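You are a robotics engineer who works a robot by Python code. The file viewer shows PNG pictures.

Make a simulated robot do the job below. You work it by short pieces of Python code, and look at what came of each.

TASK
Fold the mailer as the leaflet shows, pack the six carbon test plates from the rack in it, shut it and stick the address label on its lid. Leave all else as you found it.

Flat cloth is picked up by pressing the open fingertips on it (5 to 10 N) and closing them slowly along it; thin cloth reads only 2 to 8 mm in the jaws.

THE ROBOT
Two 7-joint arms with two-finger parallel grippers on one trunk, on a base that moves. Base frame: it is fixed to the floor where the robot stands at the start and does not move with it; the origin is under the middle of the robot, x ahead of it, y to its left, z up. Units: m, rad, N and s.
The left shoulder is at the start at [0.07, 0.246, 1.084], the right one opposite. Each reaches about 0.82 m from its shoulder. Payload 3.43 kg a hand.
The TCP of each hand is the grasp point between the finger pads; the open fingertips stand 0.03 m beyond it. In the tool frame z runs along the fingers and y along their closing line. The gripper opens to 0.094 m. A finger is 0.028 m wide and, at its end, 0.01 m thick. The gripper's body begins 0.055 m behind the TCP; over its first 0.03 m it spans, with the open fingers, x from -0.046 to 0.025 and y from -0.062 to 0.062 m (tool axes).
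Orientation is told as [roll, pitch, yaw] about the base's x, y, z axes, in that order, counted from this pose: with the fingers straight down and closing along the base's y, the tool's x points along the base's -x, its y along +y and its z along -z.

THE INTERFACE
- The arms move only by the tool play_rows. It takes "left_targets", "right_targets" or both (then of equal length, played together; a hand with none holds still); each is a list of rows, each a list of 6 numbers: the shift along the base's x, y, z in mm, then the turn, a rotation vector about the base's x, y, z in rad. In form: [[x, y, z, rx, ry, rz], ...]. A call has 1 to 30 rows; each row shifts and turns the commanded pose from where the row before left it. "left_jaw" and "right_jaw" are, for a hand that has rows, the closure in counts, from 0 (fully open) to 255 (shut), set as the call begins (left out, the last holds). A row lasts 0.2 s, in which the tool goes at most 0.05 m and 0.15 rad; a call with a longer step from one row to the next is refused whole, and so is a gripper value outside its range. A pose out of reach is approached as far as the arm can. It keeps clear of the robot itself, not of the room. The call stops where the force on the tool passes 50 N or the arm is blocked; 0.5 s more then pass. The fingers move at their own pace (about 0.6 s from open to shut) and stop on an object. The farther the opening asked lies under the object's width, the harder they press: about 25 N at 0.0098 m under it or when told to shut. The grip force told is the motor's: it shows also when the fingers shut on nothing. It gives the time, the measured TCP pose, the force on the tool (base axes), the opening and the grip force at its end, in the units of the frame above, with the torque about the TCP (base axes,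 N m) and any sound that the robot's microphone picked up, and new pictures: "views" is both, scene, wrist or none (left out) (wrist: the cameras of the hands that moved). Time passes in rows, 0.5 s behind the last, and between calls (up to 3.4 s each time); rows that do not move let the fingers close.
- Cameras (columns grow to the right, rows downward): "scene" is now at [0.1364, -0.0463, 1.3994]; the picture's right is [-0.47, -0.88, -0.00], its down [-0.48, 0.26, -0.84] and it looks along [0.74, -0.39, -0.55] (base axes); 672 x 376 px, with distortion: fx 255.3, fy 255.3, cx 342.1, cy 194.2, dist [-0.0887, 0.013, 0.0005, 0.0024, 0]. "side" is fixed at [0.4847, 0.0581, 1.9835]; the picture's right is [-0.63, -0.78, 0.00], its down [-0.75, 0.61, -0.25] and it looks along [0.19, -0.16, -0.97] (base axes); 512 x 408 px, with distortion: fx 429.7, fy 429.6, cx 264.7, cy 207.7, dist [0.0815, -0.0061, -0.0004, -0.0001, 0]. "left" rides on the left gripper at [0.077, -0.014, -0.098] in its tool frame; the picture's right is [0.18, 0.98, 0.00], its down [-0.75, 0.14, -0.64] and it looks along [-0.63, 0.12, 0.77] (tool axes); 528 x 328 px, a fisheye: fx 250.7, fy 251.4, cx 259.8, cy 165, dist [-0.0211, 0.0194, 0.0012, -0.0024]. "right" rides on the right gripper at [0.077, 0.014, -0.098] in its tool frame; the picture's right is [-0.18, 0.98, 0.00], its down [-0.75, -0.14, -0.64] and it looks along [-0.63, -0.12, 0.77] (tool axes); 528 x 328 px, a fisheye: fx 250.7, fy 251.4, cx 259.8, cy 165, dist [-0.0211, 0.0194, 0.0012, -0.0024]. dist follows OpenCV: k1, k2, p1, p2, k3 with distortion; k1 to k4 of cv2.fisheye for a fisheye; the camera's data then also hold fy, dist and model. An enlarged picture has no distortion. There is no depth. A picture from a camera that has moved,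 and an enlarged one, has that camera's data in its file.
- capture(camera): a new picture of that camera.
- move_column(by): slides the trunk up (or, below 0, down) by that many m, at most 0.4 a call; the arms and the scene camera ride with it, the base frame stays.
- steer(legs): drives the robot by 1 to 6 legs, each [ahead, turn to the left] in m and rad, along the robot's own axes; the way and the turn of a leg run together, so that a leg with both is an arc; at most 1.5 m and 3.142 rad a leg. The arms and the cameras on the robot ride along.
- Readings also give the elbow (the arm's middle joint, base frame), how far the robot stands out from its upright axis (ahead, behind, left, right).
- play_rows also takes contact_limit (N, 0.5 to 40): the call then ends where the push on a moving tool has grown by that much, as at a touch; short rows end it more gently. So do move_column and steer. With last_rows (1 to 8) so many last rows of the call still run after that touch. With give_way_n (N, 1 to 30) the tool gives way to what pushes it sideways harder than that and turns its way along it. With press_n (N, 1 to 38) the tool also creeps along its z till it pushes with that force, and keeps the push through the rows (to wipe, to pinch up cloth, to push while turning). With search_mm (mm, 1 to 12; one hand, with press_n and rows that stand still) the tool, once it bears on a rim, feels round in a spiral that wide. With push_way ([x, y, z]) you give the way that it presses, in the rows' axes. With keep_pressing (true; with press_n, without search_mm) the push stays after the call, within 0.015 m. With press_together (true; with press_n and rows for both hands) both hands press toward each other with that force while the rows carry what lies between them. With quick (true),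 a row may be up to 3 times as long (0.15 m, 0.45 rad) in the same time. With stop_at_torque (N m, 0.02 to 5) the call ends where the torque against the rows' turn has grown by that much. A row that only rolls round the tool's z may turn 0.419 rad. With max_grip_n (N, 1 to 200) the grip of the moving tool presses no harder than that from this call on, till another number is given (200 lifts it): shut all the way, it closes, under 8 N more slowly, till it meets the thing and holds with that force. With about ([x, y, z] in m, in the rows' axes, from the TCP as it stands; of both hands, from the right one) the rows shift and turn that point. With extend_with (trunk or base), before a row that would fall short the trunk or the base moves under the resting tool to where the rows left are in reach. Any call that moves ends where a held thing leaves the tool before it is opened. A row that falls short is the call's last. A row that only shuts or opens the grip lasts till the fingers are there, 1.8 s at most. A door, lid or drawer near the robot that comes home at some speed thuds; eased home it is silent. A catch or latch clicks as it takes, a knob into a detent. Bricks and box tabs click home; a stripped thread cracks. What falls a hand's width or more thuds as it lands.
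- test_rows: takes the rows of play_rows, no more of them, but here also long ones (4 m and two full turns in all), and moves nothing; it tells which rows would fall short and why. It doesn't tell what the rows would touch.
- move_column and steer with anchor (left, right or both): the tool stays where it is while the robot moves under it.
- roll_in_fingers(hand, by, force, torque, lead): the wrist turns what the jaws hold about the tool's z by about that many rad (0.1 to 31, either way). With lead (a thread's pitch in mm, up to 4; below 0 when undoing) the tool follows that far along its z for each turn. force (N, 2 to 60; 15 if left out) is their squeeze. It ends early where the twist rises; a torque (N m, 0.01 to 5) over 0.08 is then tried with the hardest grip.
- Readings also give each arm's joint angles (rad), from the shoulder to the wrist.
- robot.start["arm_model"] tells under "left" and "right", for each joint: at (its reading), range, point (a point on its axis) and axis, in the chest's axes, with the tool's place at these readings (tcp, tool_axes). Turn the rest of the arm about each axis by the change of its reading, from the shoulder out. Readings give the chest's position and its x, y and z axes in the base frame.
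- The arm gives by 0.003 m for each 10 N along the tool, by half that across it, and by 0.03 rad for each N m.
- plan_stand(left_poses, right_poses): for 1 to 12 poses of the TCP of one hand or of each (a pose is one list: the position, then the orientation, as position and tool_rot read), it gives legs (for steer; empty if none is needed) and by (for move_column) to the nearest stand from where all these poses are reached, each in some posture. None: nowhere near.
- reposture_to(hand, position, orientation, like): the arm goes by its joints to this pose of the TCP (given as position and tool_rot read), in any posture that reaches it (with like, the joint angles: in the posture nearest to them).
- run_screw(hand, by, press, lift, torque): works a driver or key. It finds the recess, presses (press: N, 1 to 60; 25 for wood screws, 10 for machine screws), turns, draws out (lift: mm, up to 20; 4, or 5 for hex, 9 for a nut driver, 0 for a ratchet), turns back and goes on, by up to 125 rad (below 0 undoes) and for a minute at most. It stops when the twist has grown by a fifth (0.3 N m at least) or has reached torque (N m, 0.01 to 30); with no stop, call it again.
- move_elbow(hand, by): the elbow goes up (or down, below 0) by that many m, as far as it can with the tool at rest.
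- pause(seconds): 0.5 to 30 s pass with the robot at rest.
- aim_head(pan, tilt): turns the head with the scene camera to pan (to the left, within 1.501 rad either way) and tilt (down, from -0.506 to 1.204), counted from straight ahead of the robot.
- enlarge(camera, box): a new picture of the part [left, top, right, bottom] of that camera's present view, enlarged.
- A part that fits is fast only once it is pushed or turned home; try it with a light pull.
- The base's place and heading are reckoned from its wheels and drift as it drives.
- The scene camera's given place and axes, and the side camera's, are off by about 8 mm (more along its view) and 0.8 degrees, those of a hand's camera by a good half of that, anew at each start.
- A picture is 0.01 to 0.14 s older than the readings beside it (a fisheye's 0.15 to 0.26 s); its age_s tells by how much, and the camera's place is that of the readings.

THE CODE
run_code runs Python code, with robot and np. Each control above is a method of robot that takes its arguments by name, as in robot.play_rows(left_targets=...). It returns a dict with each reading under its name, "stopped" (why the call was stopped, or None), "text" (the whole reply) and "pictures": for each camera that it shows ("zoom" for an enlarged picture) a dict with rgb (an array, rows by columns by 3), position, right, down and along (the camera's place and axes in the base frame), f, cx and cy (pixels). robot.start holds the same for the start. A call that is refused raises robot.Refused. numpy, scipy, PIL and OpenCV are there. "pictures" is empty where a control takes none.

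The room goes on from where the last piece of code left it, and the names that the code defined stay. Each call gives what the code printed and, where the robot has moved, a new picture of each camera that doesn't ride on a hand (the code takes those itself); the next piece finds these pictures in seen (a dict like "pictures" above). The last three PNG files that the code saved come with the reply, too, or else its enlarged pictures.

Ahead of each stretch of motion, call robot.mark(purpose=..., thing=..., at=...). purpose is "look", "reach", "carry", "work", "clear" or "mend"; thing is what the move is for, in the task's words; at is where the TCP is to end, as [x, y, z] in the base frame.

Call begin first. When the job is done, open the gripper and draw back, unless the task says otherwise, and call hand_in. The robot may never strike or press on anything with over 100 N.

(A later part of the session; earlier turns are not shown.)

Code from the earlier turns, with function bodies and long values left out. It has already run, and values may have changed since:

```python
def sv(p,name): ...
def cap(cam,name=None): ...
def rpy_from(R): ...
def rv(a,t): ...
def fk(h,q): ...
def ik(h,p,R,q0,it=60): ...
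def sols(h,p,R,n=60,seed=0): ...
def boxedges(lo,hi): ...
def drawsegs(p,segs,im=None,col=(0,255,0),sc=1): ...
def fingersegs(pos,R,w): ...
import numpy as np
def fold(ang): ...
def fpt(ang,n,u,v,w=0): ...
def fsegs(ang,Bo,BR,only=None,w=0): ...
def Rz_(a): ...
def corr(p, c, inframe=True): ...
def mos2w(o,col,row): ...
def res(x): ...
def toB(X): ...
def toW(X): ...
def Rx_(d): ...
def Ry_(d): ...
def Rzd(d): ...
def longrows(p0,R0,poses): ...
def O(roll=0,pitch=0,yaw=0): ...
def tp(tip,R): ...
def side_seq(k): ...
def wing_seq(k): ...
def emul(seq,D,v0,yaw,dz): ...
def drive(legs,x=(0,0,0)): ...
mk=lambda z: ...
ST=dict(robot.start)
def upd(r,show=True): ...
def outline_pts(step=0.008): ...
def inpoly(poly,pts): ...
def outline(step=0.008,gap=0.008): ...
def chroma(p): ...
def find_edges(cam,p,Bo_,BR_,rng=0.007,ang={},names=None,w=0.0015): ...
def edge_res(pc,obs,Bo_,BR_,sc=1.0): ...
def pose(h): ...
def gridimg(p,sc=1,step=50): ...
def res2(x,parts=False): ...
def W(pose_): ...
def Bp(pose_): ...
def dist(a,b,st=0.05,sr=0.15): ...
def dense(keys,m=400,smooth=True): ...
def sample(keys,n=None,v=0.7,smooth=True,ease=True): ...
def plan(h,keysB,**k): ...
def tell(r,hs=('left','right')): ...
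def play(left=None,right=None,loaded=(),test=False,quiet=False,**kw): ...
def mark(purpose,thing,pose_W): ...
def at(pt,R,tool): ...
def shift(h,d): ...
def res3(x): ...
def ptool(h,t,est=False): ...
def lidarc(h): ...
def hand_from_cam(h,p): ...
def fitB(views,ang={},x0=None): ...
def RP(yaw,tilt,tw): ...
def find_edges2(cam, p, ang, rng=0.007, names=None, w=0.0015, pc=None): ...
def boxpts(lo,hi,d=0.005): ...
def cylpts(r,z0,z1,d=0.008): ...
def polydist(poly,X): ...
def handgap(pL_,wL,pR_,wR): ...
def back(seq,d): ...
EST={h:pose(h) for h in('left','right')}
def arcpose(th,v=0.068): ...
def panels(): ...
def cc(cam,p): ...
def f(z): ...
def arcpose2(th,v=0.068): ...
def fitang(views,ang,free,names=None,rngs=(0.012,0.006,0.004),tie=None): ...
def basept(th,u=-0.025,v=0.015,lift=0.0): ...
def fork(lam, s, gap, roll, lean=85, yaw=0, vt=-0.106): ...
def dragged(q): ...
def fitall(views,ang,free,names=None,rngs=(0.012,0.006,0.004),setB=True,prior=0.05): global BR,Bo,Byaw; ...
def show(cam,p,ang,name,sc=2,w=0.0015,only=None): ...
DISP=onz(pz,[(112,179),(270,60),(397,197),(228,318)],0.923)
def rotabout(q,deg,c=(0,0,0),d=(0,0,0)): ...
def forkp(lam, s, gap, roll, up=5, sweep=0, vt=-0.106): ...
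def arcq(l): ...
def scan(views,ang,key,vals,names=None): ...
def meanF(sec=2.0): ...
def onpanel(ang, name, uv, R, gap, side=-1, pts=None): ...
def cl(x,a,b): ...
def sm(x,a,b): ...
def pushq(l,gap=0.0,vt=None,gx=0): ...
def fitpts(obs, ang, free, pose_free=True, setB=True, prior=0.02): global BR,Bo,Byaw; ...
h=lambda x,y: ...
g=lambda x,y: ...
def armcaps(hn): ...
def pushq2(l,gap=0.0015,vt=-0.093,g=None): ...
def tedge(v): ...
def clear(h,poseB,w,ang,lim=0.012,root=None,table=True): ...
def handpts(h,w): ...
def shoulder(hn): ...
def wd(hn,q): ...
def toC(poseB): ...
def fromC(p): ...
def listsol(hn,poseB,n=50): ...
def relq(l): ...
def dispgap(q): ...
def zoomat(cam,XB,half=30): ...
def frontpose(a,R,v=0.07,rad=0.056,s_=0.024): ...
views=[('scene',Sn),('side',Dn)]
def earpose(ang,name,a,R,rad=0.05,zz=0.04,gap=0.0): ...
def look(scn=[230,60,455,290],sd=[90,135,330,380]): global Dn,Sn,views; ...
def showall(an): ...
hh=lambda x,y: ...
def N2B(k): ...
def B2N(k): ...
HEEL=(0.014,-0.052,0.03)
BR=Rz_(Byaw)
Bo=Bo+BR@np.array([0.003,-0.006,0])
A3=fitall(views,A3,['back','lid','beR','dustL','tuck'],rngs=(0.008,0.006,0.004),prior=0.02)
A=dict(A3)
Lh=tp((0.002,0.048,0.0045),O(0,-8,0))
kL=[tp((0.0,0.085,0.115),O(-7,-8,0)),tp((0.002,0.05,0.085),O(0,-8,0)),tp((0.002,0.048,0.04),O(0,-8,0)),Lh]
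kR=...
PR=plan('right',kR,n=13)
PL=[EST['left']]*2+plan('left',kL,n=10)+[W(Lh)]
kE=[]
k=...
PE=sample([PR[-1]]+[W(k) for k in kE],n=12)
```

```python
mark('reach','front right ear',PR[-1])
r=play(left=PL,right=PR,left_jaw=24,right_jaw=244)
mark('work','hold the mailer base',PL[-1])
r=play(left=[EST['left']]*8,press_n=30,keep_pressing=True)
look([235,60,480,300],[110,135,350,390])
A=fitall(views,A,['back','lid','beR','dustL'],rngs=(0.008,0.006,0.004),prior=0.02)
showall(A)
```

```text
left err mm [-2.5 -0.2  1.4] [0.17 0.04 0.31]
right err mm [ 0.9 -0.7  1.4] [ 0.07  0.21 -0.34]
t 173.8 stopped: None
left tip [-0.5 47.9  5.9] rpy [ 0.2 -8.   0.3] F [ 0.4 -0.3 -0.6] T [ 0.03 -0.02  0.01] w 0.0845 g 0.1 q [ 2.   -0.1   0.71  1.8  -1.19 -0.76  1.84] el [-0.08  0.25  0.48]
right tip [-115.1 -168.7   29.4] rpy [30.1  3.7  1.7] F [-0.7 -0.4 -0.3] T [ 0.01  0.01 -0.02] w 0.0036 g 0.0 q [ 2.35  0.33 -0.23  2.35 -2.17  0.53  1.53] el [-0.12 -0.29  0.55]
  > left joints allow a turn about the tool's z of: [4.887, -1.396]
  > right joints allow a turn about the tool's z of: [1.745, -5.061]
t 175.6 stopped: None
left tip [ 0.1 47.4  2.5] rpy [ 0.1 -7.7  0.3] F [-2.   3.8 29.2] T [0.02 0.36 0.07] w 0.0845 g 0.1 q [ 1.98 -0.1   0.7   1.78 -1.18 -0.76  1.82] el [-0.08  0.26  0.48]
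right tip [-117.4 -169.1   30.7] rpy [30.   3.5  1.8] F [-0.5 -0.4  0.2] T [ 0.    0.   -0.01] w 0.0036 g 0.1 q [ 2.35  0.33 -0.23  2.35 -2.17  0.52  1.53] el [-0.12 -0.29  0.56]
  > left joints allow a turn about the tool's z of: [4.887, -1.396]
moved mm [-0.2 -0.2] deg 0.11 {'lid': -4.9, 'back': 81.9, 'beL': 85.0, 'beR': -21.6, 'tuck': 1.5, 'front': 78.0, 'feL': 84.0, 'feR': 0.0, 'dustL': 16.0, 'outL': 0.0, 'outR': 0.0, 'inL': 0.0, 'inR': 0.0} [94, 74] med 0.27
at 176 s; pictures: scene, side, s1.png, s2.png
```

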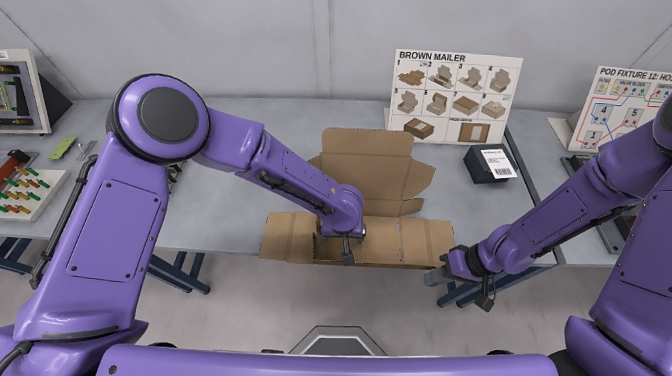

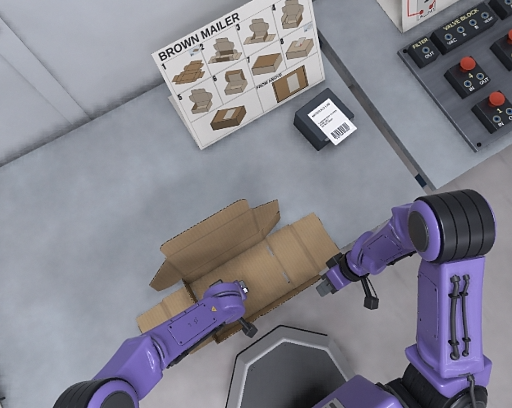

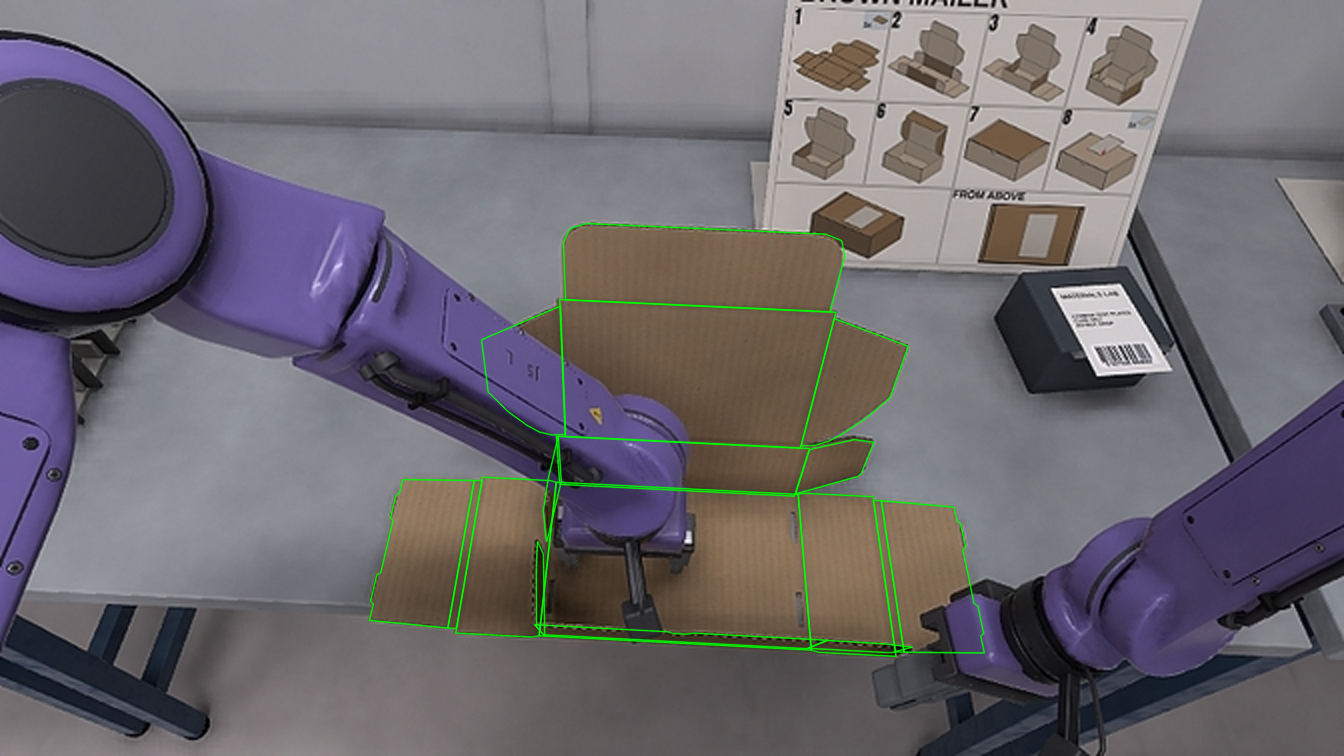

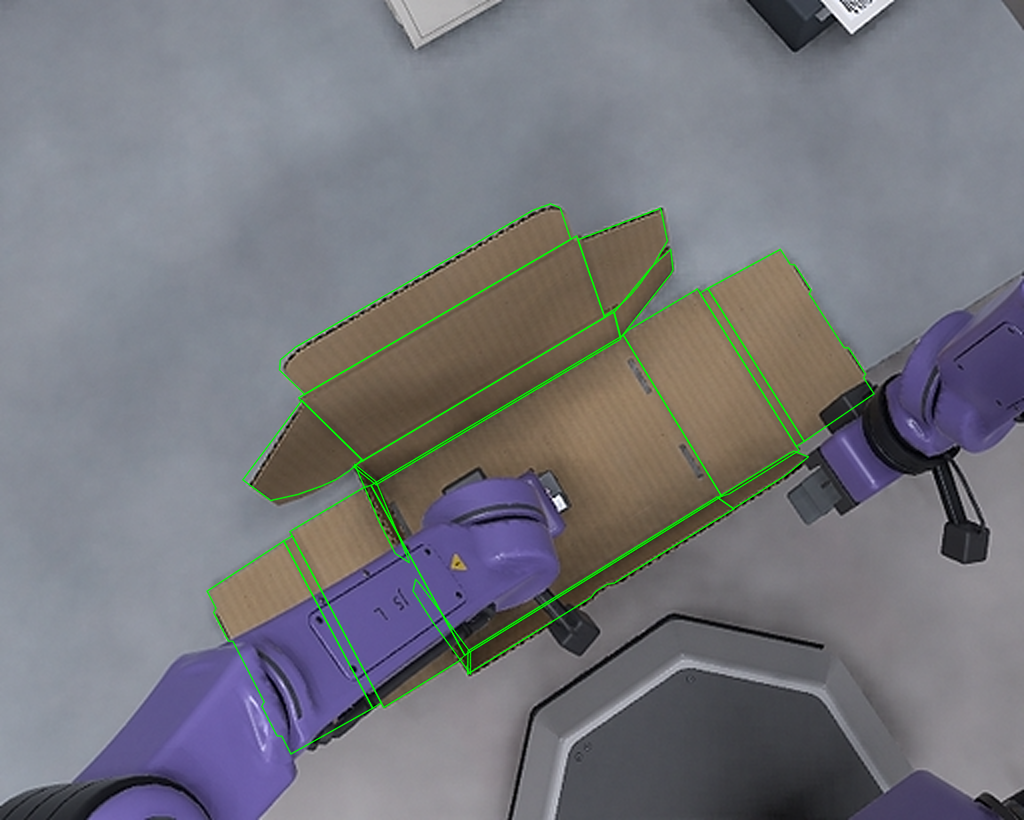

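```python
A.update(beL=90)
EST['right']=pose('right')
kE=[]
for a,fr in ((0,80),(24,81),(60,81),(90,79),(120,77),(155,76)):
    an=dict(A); an['front']=fr
    k,an=earpose(an,'feR',a,O(30+7*a/150,3-3*a/150),zz=0.038,rad=0.052); kE.append(k)
kE[0]=(kE[0][0]+[0,-0.002,0.004],kE[0][1])
PE1=plan('right',kE[:2],n=5,ease=False)
mark('work','front right ear',W(kE[-1]))
r=play(right=PE1,loaded=('right',),contact_limit=4)
if not r['stopped']:
    PE2=plan('right',kE[2:],n=9)
    r=play(right=PE2,loaded=('right',))
    r=meanF(4.0)
look([235,60,480,300],[110,135,350,390]); showall(an)
```

```text
t 177.8 stopped: None
left tip [ 0.4 47.6  2.5] rpy [ 0.1 -7.7  0.2] F [-2.5  3.4 28.2] T [0.09 0.34 0.01] w 0.0845 g 0.1 q [ 1.98 -0.1   0.7   1.78 -1.18 -0.76  1.82] el [-0.08  0.26  0.48]
right tip [ -78.2 -167.7   27.9] rpy [31.1  2.6  1.3] F [-2.3  0.4  0.2] T [0.05 0.06 0.01] w 0.004 g 0.3 q [ 2.31  0.29 -0.21  2.23 -2.23  0.61  1.61] el [-0.11 -0.28  0.55]
  > right joints allow a turn about the tool's z of: [1.745, -5.061]
t 180.9 stopped: None
left tip [ 0.5 47.5  2.5] rpy [ 0.1 -7.7  0.2] F [-2.6  3.5 30.4] T [0.13 0.36 0.03] w 0.0845 g 0.0 q [ 1.98 -0.1   0.7   1.78 -1.19 -0.76  1.82] el [-0.08  0.26  0.48]
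right tip [-44.8 -74.3  33.5] rpy [36.9  0.2 -0. ] F [-0.1 -0.1 -0.1] T [ 0.03 -0.02  0.  ] w 0.0038 g 0.2 q [ 2.24  0.28  0.05  2.18 -2.02  0.52  1.62] el [-0.1  -0.27  0.53]
  > right joints allow a turn about the tool's z of: [1.571, -5.411]
t 184.9 {'left': array([-2.8107,  3.6282, 30.52  ]), 'right': array([ 0.4612, -0.2124,  0.64  ])}
at 185 s; pictures: scene, side, s1.png, s2.png
```

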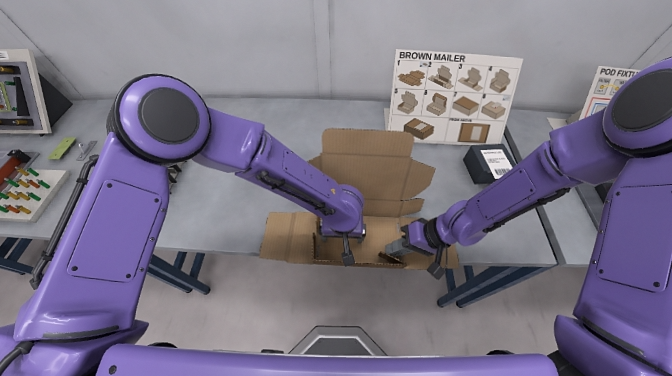

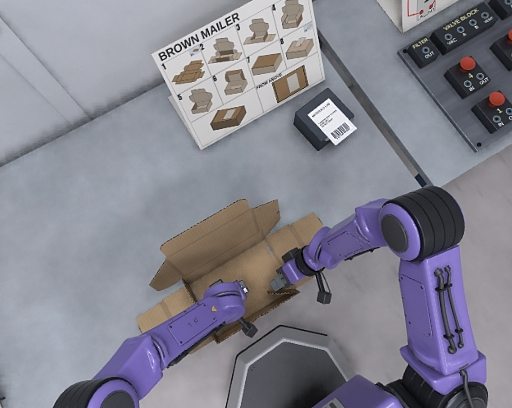

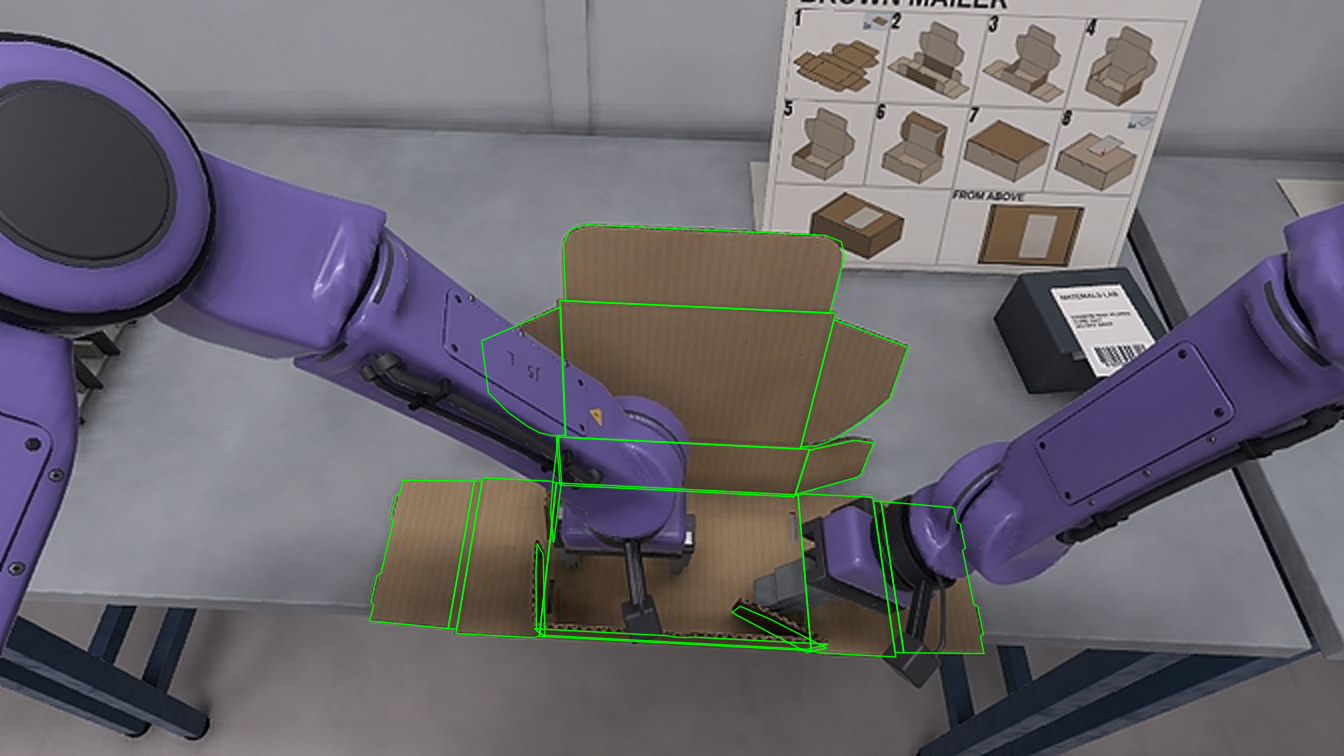

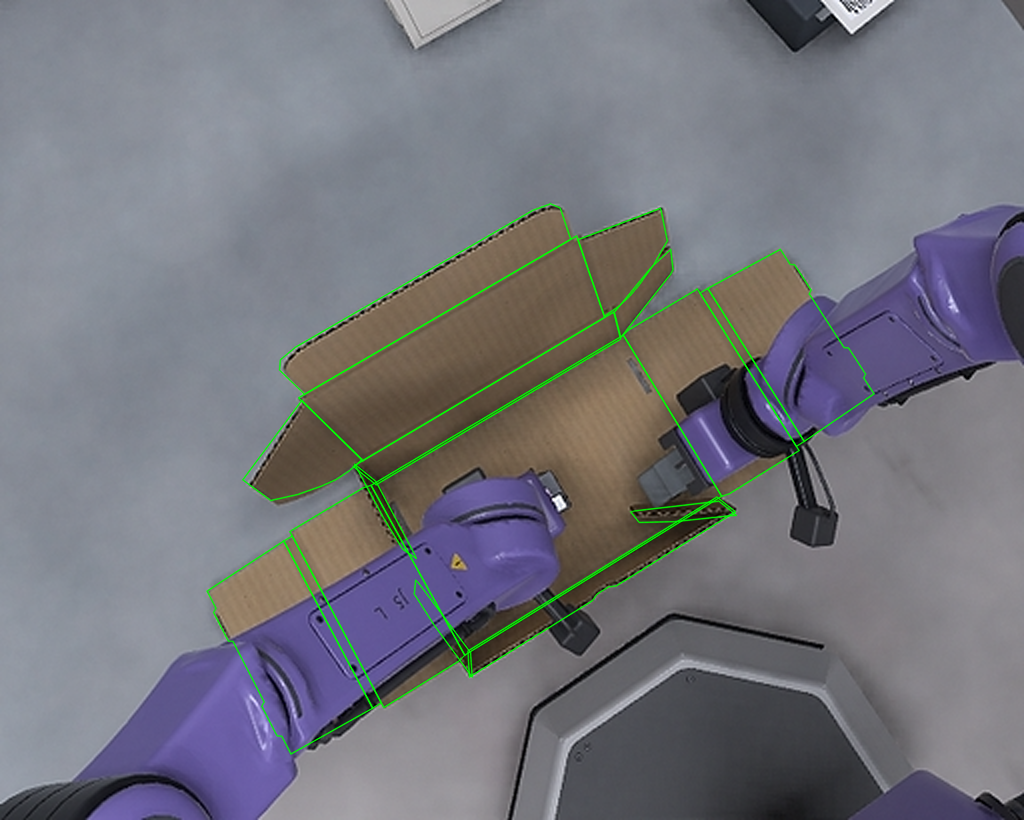

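```python
A.update(feR=87,back=81,lid=-3.5,beR=-21)
EST['right']=pose('right')
kT=[tp((-0.026,-0.097,0.037),O(38,0)),tp((-0.016,-0.138,0.037),O(42,0)),tp((0.04,-0.195,0.036),O(46,-3)),tp((0.10,-0.216,0.033),O(49,-6)),tp((0.134,-0.200,0.029),O(50,-6)),tp((0.131,-0.174,0.024),O(50,-6))]
PT=plan('right',kT,n=12)
for q in PT: 
    k=Bp(q); print(((k[0]+0.03*k[1][:,2])*1000).round(0),clear('right',k,0.004,A,lim=0.016),wd('right',k))
kE2=[tp((0.105,-0.173,0.026),O(50,-6)),tp((0.078,-0.172,0.031),O(50,-6))]
for a,k in zip((-8,14),kE2):
    an=dict(A); an['beR']=a; an['back']=84; print(a,clear('right',k,0.004,an,lim=0.025))
for a,bk,R in ((45,83,O(50,-7)),(75,82,O(50,-9)),(100,81,O(48,-10)),(126,80,O(46,-13)),(153,79,O(44,-16))):
    an=dict(A); an['back']=bk
    k,an=earpose(an,'beR',a,R,zz=0.038,rad=0.053); kE2.append(k)
    print(a,((k[0]+0.03*k[1][:,2])*1000).round(0),clear('right',k,0.004,an,lim=0.016),handgap(Bp(pose('left')),0.085,k,0.004))
play(right=PT+sample([PT[-1]]+[W(k) for k in kE2],n=14),test=True)
print(toB(np.array(DISP)) if np.array(DISP).shape[-1]==3 else DISP)
```

```text
[-36. -82.  35.] {'f+:feR': 3.4, 'f-:feR': -1.4} 0.351
[ -25. -100.   37.] {'f+:feR': -1.3, 'f-:feR': -1.5} 0.363
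[ -19. -126.   37.] {'f+:feR': -1.5, 'f-:feR': 7.2} 0.375
[ -10. -150.   37.] {} 0.391
[   8. -171.   37.] {} 0.411
[  29. -188.   36.] {} 0.434
[  52. -202.   36.] {} 0.458
[  77. -213.   34.] {} 0.482
[ 105. -215.   33.] {} 0.505
[ 130. -205.   30.] {'f+:beR': 14.9} 0.525
[ 132. -186.   26.] {'f+:beR': 7.6, 'f-:beR': 11.6} 0.523
[ 131. -174.   24.] {'f+:beR': 3.0, 'f-:table': 15.4, 'f-:beR': 7.3} 0.52
-8 {'f+:beR': -1.3, 'f-:table': 17.4, 'f-:beR': -1.4, 'f-:outR': 19.2, 'f-:stripR': 24.6}
14 {'f+:beR': -1.3, 'f-:table': 22.4, 'f-:beR': -1.5, 'f-:outR': 19.4, 'f-:stripR': 22.8}
45 [  60. -161.   33.] {'f+:beR': -0.0, 'f-:beR': 7.3} 146
75 [  43. -140.   37.] {'f+:beR': 0.0, 'f-:beR': 9.1} 122
100 [  28. -115.   37.] {'f+:beR': 0.0, 'f-:beR': 8.9} 95
126 [ 27. -91.  35.] {'f+:beR': 0.0, 'f-:beR': 6.8} 70
153 [ 44. -71.  34.] {'f+:beR': -0.0, 'f-:beR': 2.9} 54
26 rows: every row is in reach
[[ 0.3174 -0.3593  0.0716]
 [ 0.3335 -0.4746  0.0716]
 [ 0.2265 -0.4889  0.0716]
 [ 0.2145 -0.3696  0.0716]]
at 185 s; pictures: scene, side
```

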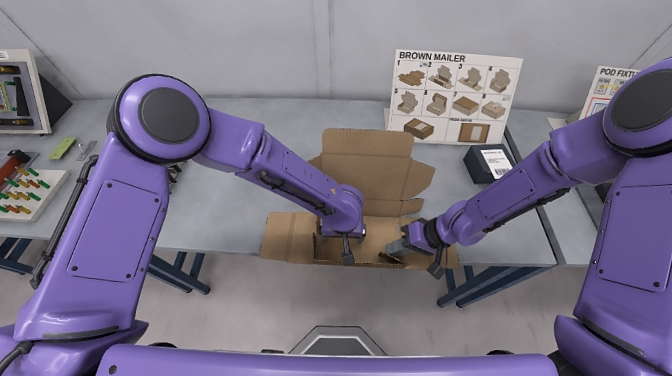

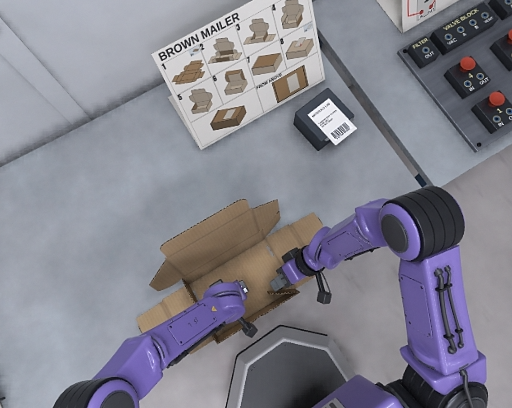

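```python
kT[-1]=tp((0.133,-0.175,0.025),O(50,-6))
PT=plan('right',kT,n=12)
mark('reach','back right ear',PT[-1])
r=play(right=PT)
PE1=plan('right',kE2[:2],n=6,ease=False)
mark('work','back right ear',W(kE2[-1]))
r=play(right=PE1,loaded=('right',),contact_limit=3)
look([235,60,480,300],[110,135,350,390]); an=dict(A); an['beR']=12; an['back']=83; showall(an)
```

```text
right err mm [0.3 1.5 0.6] [-0.1  -0.32  0.08]
t 188.0 stopped: None
left tip [ 0.5 47.4  2.5] rpy [ 0.1 -7.7  0.2] F [-2.2  3.9 30.6] T [0.04 0.36 0.01] w 0.0845 g 0.0 q [ 1.98 -0.1   0.7   1.78 -1.18 -0.76  1.82] el [-0.08  0.25  0.48]
right tip [ 133.4 -173.5   25.6] rpy [50.1 -4.2 -4.5] F [ 0.3  0.5 -0.5] T [-0.    0.02 -0.01] w 0.0038 g 0.1 q [ 1.9   0.37 -0.06  1.38 -2.47  1.19  1.75] el [-0.07 -0.29  0.44]
  > right joints allow a turn about the tool's z of: [1.571, -4.887]
t 190.7 stopped: None
left tip [ 0.5 47.4  2.5] rpy [ 0.1 -7.7  0.2] F [-2.5  3.8 30.2] T [0.09 0.35 0.04] w 0.0845 g 0.0 q [ 1.98 -0.1   0.7   1.78 -1.18 -0.76  1.82] el [-0.08  0.26  0.47]
right tip [  77.1 -170.8   31.3] rpy [50.5 -3.9 -4.6] F [ 1.5  0.3 -0.6] T [ 0.01  0.   -0.03] w 0.0038 g 0.7 q [ 2.02  0.44 -0.09  1.64 -2.43  1.09  1.64] el [-0.08 -0.32  0.47]
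  > right joints allow a turn about the tool's z of: [1.745, -4.887]
at 191 s; pictures: scene, side, s1.png, s2.png
```

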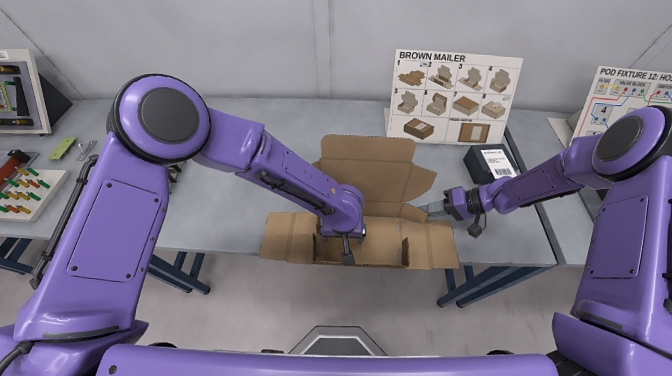

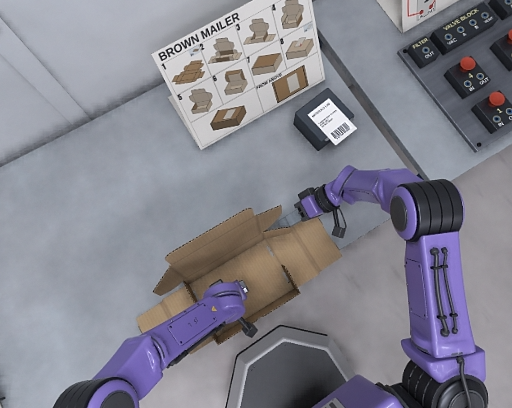

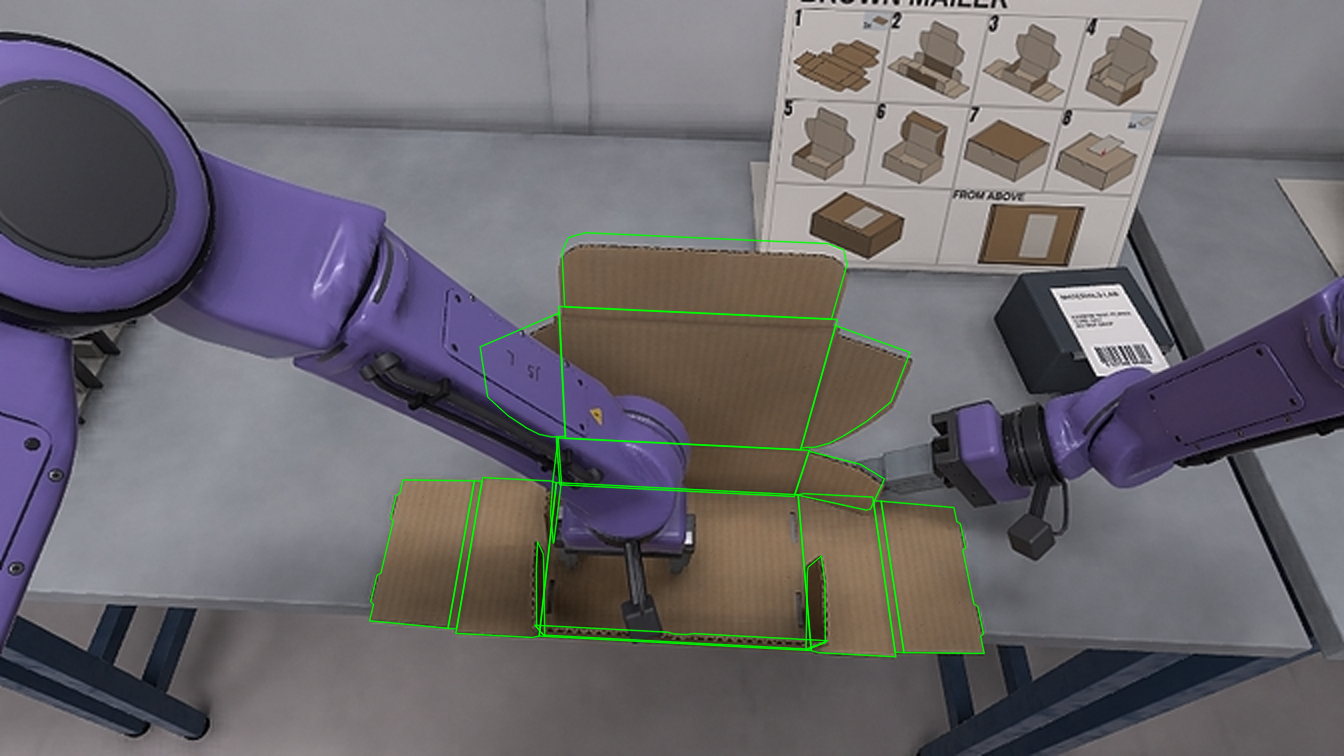

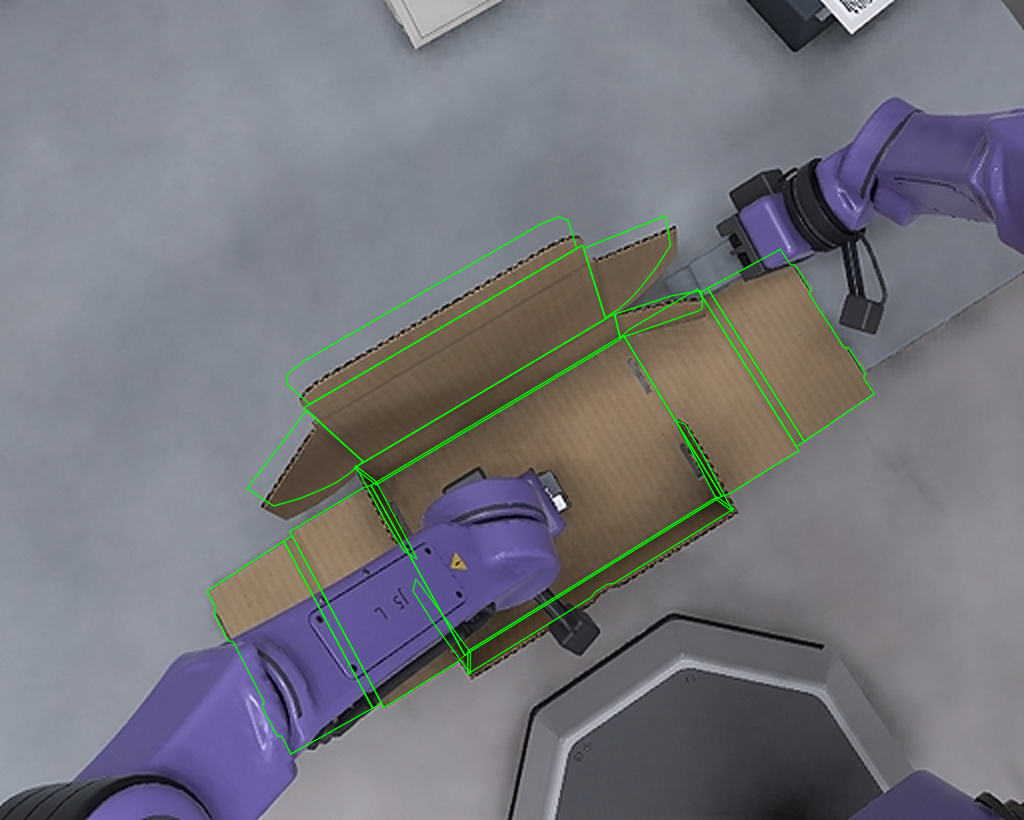

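```python
kE3=[]
for a,bk,R in ((42,86,O(50,-7)),(75,83,O(50,-9)),(100,81,O(48,-10)),(126,80,O(46,-13)),(154,79,O(44,-16))):
    an=dict(A); an['back']=bk
    k,an=earpose(an,'beR',a,R,zz=0.038,rad=0.053); kE3.append(k)
PE2=plan('right',kE3,n=12)
r=play(right=PE2,loaded=('right',),contact_limit=4)
if not r['stopped']: r=meanF(4.0)
look([235,60,480,300],[110,135,350,390]); showall(an)
```

```text
t 196.5 stopped: None
left tip [ 0.6 47.3  2.5] rpy [ 0.1 -7.7  0.2] F [-2.5  4.2 30.3] T [0.08 0.37 0.01] w 0.0845 g 0.1 q [ 1.98 -0.1   0.7   1.78 -1.19 -0.76  1.82] el [-0.08  0.26  0.47]
right tip [ 42.7 -72.1  34.2] rpy [ 45.4 -11.6 -11.1] F [-0.1  0.3  0.2] T [ 0.01 -0.01  0.02] w 0.0038 g 0.1 q [ 2.11  0.55  0.18  2.04 -1.7   0.44  1.24] el [-0.1  -0.34  0.49]
  > right joints allow a turn about the tool's z of: [1.745, -5.236]
t 200.6 {'left': array([-2.5034,  3.4362, 30.15  ]), 'right': array([-0.1189, -0.56  ,  0.15  ])}
at 201 s; pictures: scene, side, s1.png, s2.png
```

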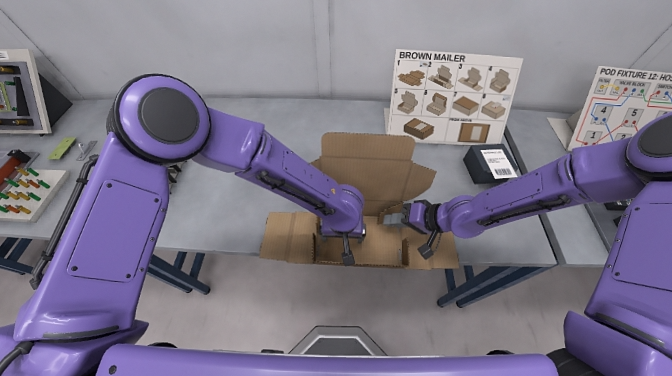

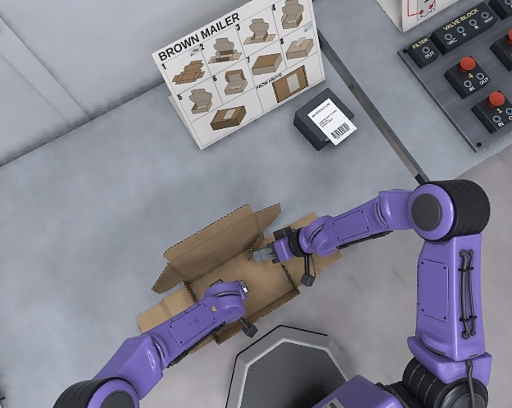

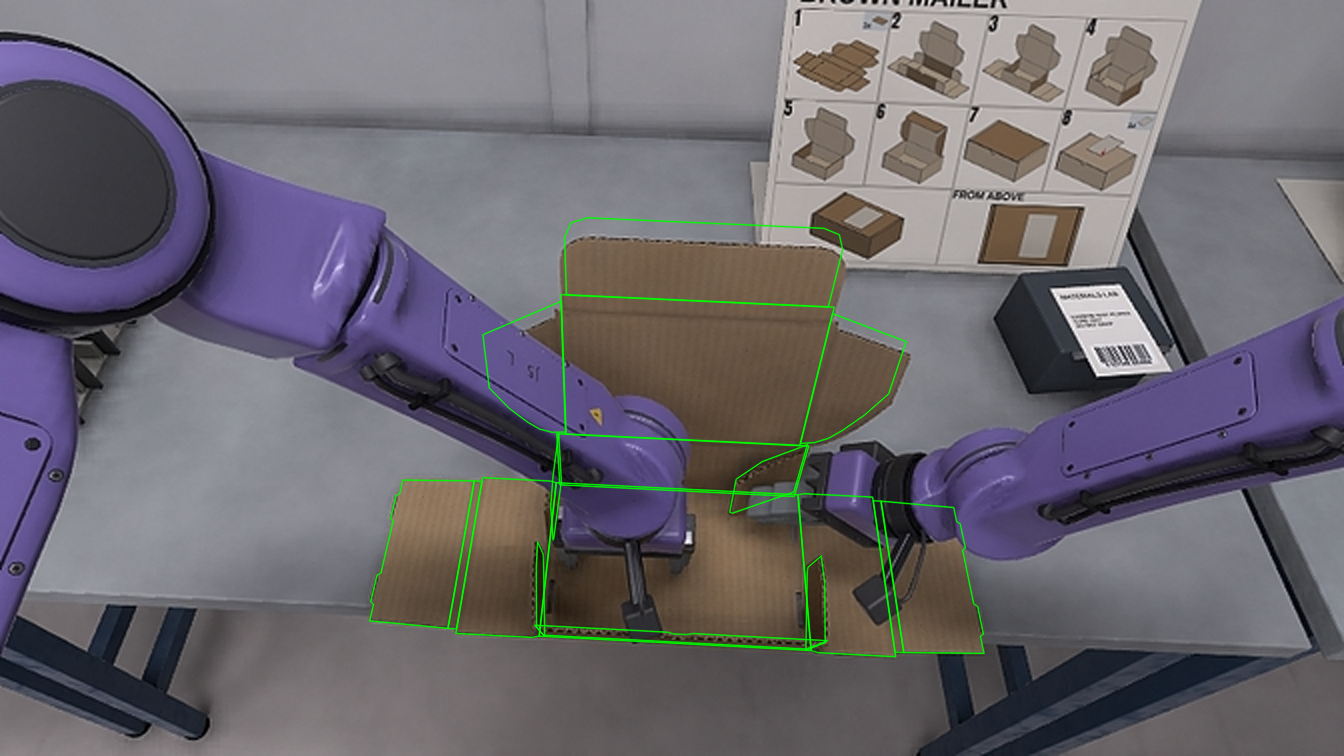

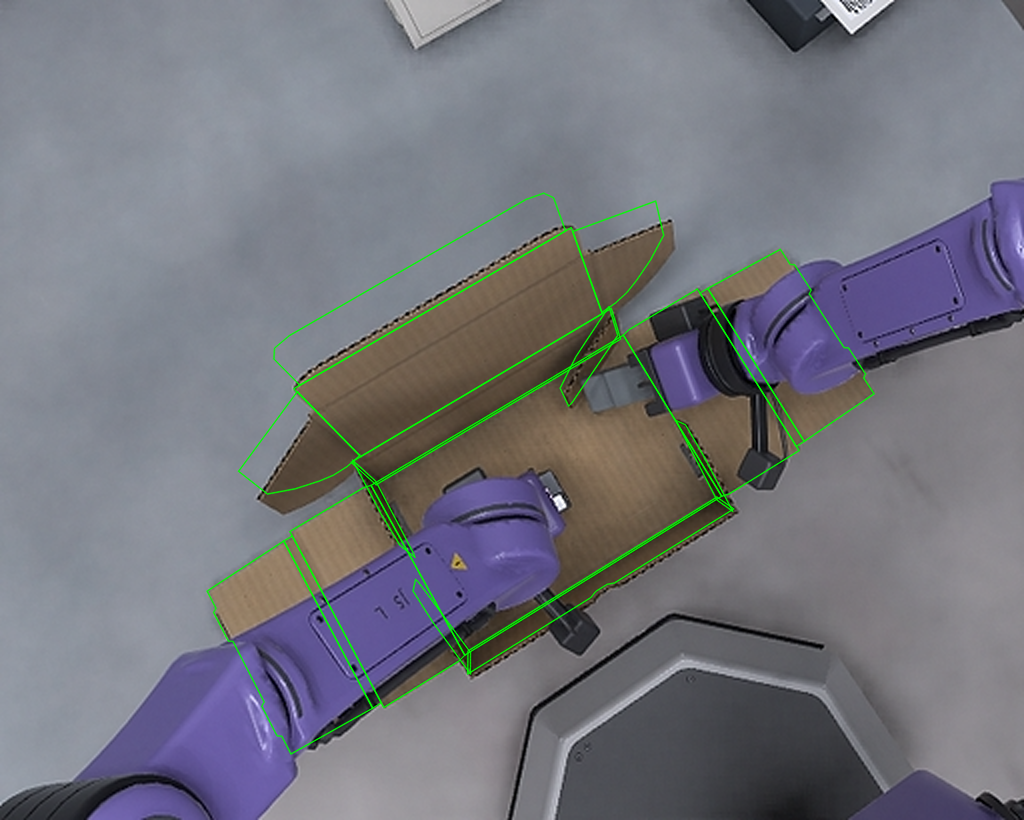

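```python
A.update(beR=88,back=83,lid=-3,front=79)
WR=0.05
def chain(a0,b):
    a=np.radians([a0,a0+b/2,a0+b]); d=np.c_[np.cos(a),np.sin(a)]
    top=np.array([0.1183,0])+0.0728*d[0]; end=top+0.0076*d[1]
    return top,end,d[2],np.array([d[2][1],-d[2][0]])
def wang(sg,a0,b,base=None):
    an=dict(base or A); S='L' if sg>0 else 'R'; an.update({'out'+S:a0,'strip'+S:b/2,'in'+S:b/2}); return an
def rollpose(sg,a0,b,r_,phi,pitch,u,w=WR,gap=0.0,verbose=False):
    top,end,d,n=chain(a0,b); U=end+r_*d+(0.0015+gap)*n; T=a0+b
    if phi is None: phi=np.degrees(np.arccos(min(1,(0.1213-U[0])/w)))
    R=O(-sg*phi,pitch,0); n3=np.array([0,sg*n[0],n[1]])
    C=np.array([[x,-sg*(w/2+y),0.03] for x in(-0.014,0.014) for y in (0,0.010)])
    X=C@R.T; i=np.argmin(X@n3)
    if T<60: i=1
    p=np.array([0,sg*U[0],U[1]])-X[i]; p[0]=u-X[1][0]     # u: leading corner of the upper finger
    return (p,R)
def rollkeys(sg):
    KA=[((0,0),rollpose(sg,0,0,0.016,45,-35,-0.0615,gap=0.011)),((20,10),rollpose(sg,20,10,0.016,45,-35,-0.0615,gap=0.004)),((38,19),rollpose(sg,38,19,0.024,45,-34,-0.060)),
        ((55,24),rollpose(sg,55,24,0.027,45,-28,-0.050)),((72,28),rollpose(sg,72,28,0.028,45,-18,-0.025)),((87,36),rollpose(sg,87,36,0.029,45,-9,-0.004))]
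    KB=[((90,55),rollpose(sg,90,55,0.030,45,-6,0.0)),((90,73),rollpose(sg,90,73,0.031,None,-5,0.0)),((90,90),rollpose(sg,90,90,0.032,None,-5,0.0)),((90,110),rollpose(sg,90,110,0.036,None,-5,0.0)),
        ((90,125),rollpose(sg,90,125,0.043,None,-5,0.0)),((90,134),rollpose(sg,90,134,0.052,None,-4,0.0))]
    return KA,KB
KA,KB=rollkeys(-1); pLh=Bp(pose('left'))
for (a0,b),k in KA+KB:
    print((a0,b),((k[0]+0.03*k[1][:,2])*1000).round(0),np.degrees(rpy_from(k[1])).round(0),clear('right',k,WR,wang(-1,a0,b),lim=0.014),wd('right',k),handgap(pLh,0.085,k,WR),{x:y for x,y in clear('left',pLh,0.085,wang(-1,a0,b),lim=0.03).items() if x.endswith('R')})
```

```text
(0, 0) [ -73. -234.  -43.] [ 51. -24. -26.] {'f+:table': 7.3, 'f+:inR': -0.2, 'f-:table': 7.3} 0.37 210 {}
(20, 10) [ -73. -229.    1.] [ 51. -24. -26.] {'f+:outR': 13.0, 'f+:stripR': 9.1, 'f+:inR': -0.1, 'f-:table': 7.3} 0.333 200 {}
(38, 19) [ -72. -214.   39.] [ 50. -23. -25.] {'f+:stripR': 10.6, 'f+:inR': -1.4} 0.299 181 {}
(55, 24) [ -62. -199.   73.] [ 49. -19. -21.] {'f+:inR': 0.8} 0.283 163 {}
(72, 28) [ -38. -166.   83.] [ 46. -13. -13.] {'f+:inR': 0.0} 0.303 127 {}
(87, 36) [ -18. -132.   82.] [45. -6. -6.] {'f+:inR': 0.0} 0.336 94 {}
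(90, 55) [ -14. -110.   81.] [45. -4. -4.] {'f+:inR': 0.0, 'f-:feR': 7.1, 'f-:outR': 6.6, 'f-:stripR': 11.5} 0.344 73 {}
(90, 73) [ -14. -104.   73.] [43. -4. -3.] {'f+:inR': 0.0, 'f-:feR': 2.0, 'f-:beR': 10.9, 'f-:outR': 1.5, 'f-:stripR': 12.5} 0.346 66 {}
(90, 90) [ -14. -102.   66.] [36. -4. -3.] {'f+:inR': 0.0, 'f-:feR': 2.0, 'f-:beR': 10.2, 'f-:outR': 1.5} 0.34 62 {'f-:inR': 28.2, 'body:inR': 27.7}
(90, 110) [ -14. -100.   55.] [29. -4. -2.] {'f+:inR': 0.0, 'f-:feR': 2.0, 'f-:beR': 9.2, 'f-:outR': 1.5} 0.337 58 {}
(90, 125) [-14. -99.  44.] [24. -5. -2.] {'f+:inR': 0.0, 'f-:feR': 1.9, 'f-:beR': 8.2, 'f-:outR': 1.5} 0.338 56 {}
(90, 134) [-14. -97.  35.] [14. -4. -1.] {'f+:inR': 0.0, 'f-:feR': 1.7, 'f-:beR': 7.4, 'f-:outR': 1.5, 'f-:stripR': 12.4} 0.343 53 {}
at 201 s; pictures: none, as the robot has not moved
```

```python
def approach(sg):
    k0=rollpose(sg,0,0,0.016,45,-35,-0.0615,gap=0.019)
    return [tp((-0.07,sg*0.222,0.066),O(-sg*45,-28)),tp((-0.104,sg*0.236,0.018),O(-sg*45,-34)),(k0[0]+[-0.030,0,0.012],k0[1]),(k0[0]+[-0.014,0,0.0],k0[1]),k0]
EST['right']=pose('right')
kC=[tp((0.028,-0.092,0.038),O(44,-14)),tp((0.018,-0.125,0.044),O(45,-14)),tp((-0.005,-0.172,0.060),O(45,-18))]
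PC=plan('right',kC,n=6)
PAp=sample([PC[-1]]+[W(k) for k in approach(-1)],n=11)
for q in PC:
    k=Bp(q); print(((k[0]+0.03*k[1][:,2])*1000).round(0),clear('right',k,0.004,A,lim=0.014),wd('right',k))
for q in PAp:
    k=Bp(q); print(((k[0]+0.03*k[1][:,2])*1000).round(0),clear('right',k,WR,A,lim=0.016),wd('right',k))
PA=sample([PAp[-1]]+[W(k) for _,k in KA],n=7); PB=sample([PA[-1]]+[W(k) for _,k in KB],n=6)
play(right=PC+PAp+PA+PB,test=True)
```

```text
[ 35. -81.  36.] {'f+:beR': 0.7, 'f-:beR': -1.5} 0.375
[ 25. -99.  39.] {'f+:beR': -1.5, 'f-:beR': -1.5} 0.37
[  19. -123.   44.] {'f+:beR': -1.5, 'f-:beR': 3.8} 0.368
[  10. -146.   50.] {} 0.358
[   1. -163.   56.] {} 0.349
[  -5. -172.   60.] {} 0.343
[ -13. -179.   61.] {} 0.336
[ -28. -192.   64.] {} 0.323
[ -48. -208.   65.] {} 0.309
[ -68. -221.   66.] {} 0.296
[ -88. -229.   55.] {} 0.293
[-101. -234.   34.] {} 0.302
[-104. -236.    9.] {} 0.319
[-104. -235.  -16.] {} 0.338
[-102. -234.  -42.] {} 0.359
[ -85. -234.  -51.] {'f+:inR': 12.0} 0.372
[ -73. -234.  -51.] {'f+:table': 7.3, 'f+:inR': 2.6, 'f-:table': 7.3} 0.376
30 rows: every row is in reach
at 201 s; pictures: scene, side
```

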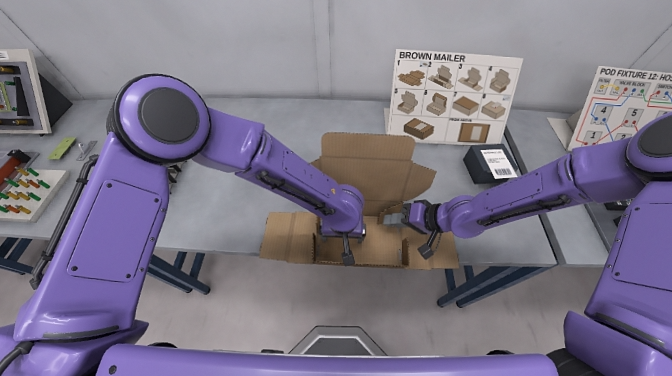

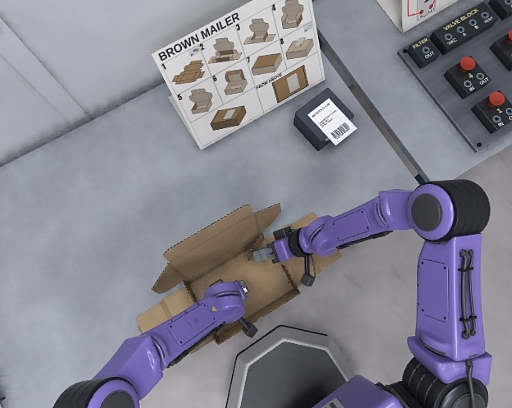

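```python
mark('clear','back right ear',PC[-1])
r=play(right=PC,quiet=True)
PAp=plan('right',approach(-1),n=12)
mark('reach','right side wall',PAp[-1])
r=play(right=PAp,right_jaw=119)
look([235,60,480,300],[110,135,350,390])
A=fitall(views,A,['back','lid','dustL'],rngs=(0.008,0.006,0.004),prior=0.02)
showall(A); sv(cap('right'),'s0.png')
print(clear('right',Bp(pose('right')),ST['right_width'],A))
```

```text
right err mm [ 0.4  1.4 -0.3] [ 0.01 -0.16  0.14]
t 205.0 stopped: None
left tip [ 0.6 47.3  2.5] rpy [ 0.1 -7.7  0.2] F [-2.8  2.8 29.4] T [0.05 0.38 0.04] w 0.0845 g 0.0 q [ 1.98 -0.1   0.7   1.78 -1.19 -0.76  1.82] el [-0.08  0.25  0.48]
right tip [ -72.6 -232.4  -51.2] rpy [ 50.8 -24.1 -26.2] F [-0.5 -0.2  0.2] T [-0.01  0.01  0.01] w 0.0495 g 0.1 q [ 2.48  1.54 -0.51  2.05 -2.1   0.45  0.68] el [-0.31 -0.49  0.37]
  > right joints allow a turn about the tool's z of: [2.443, -3.665]
moved mm [ 0.2 -0.4] deg -0.05 {'lid': -1.1, 'back': 78.8, 'beL': 90.0, 'beR': 88.0, 'tuck': 1.5, 'front': 79.0, 'feL': 84.0, 'feR': 87.0, 'dustL': 23.3, 'outL': 0.0, 'outR': 0.0, 'inL': 0.0, 'inR': 0.0} [95, 91] med 0.39
{'f+:table': 7.0, 'f+:inR': 2.4, 'f-:table': 6.8}
at 205 s; pictures: scene, side, s1.png, s2.png, s0.png
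```

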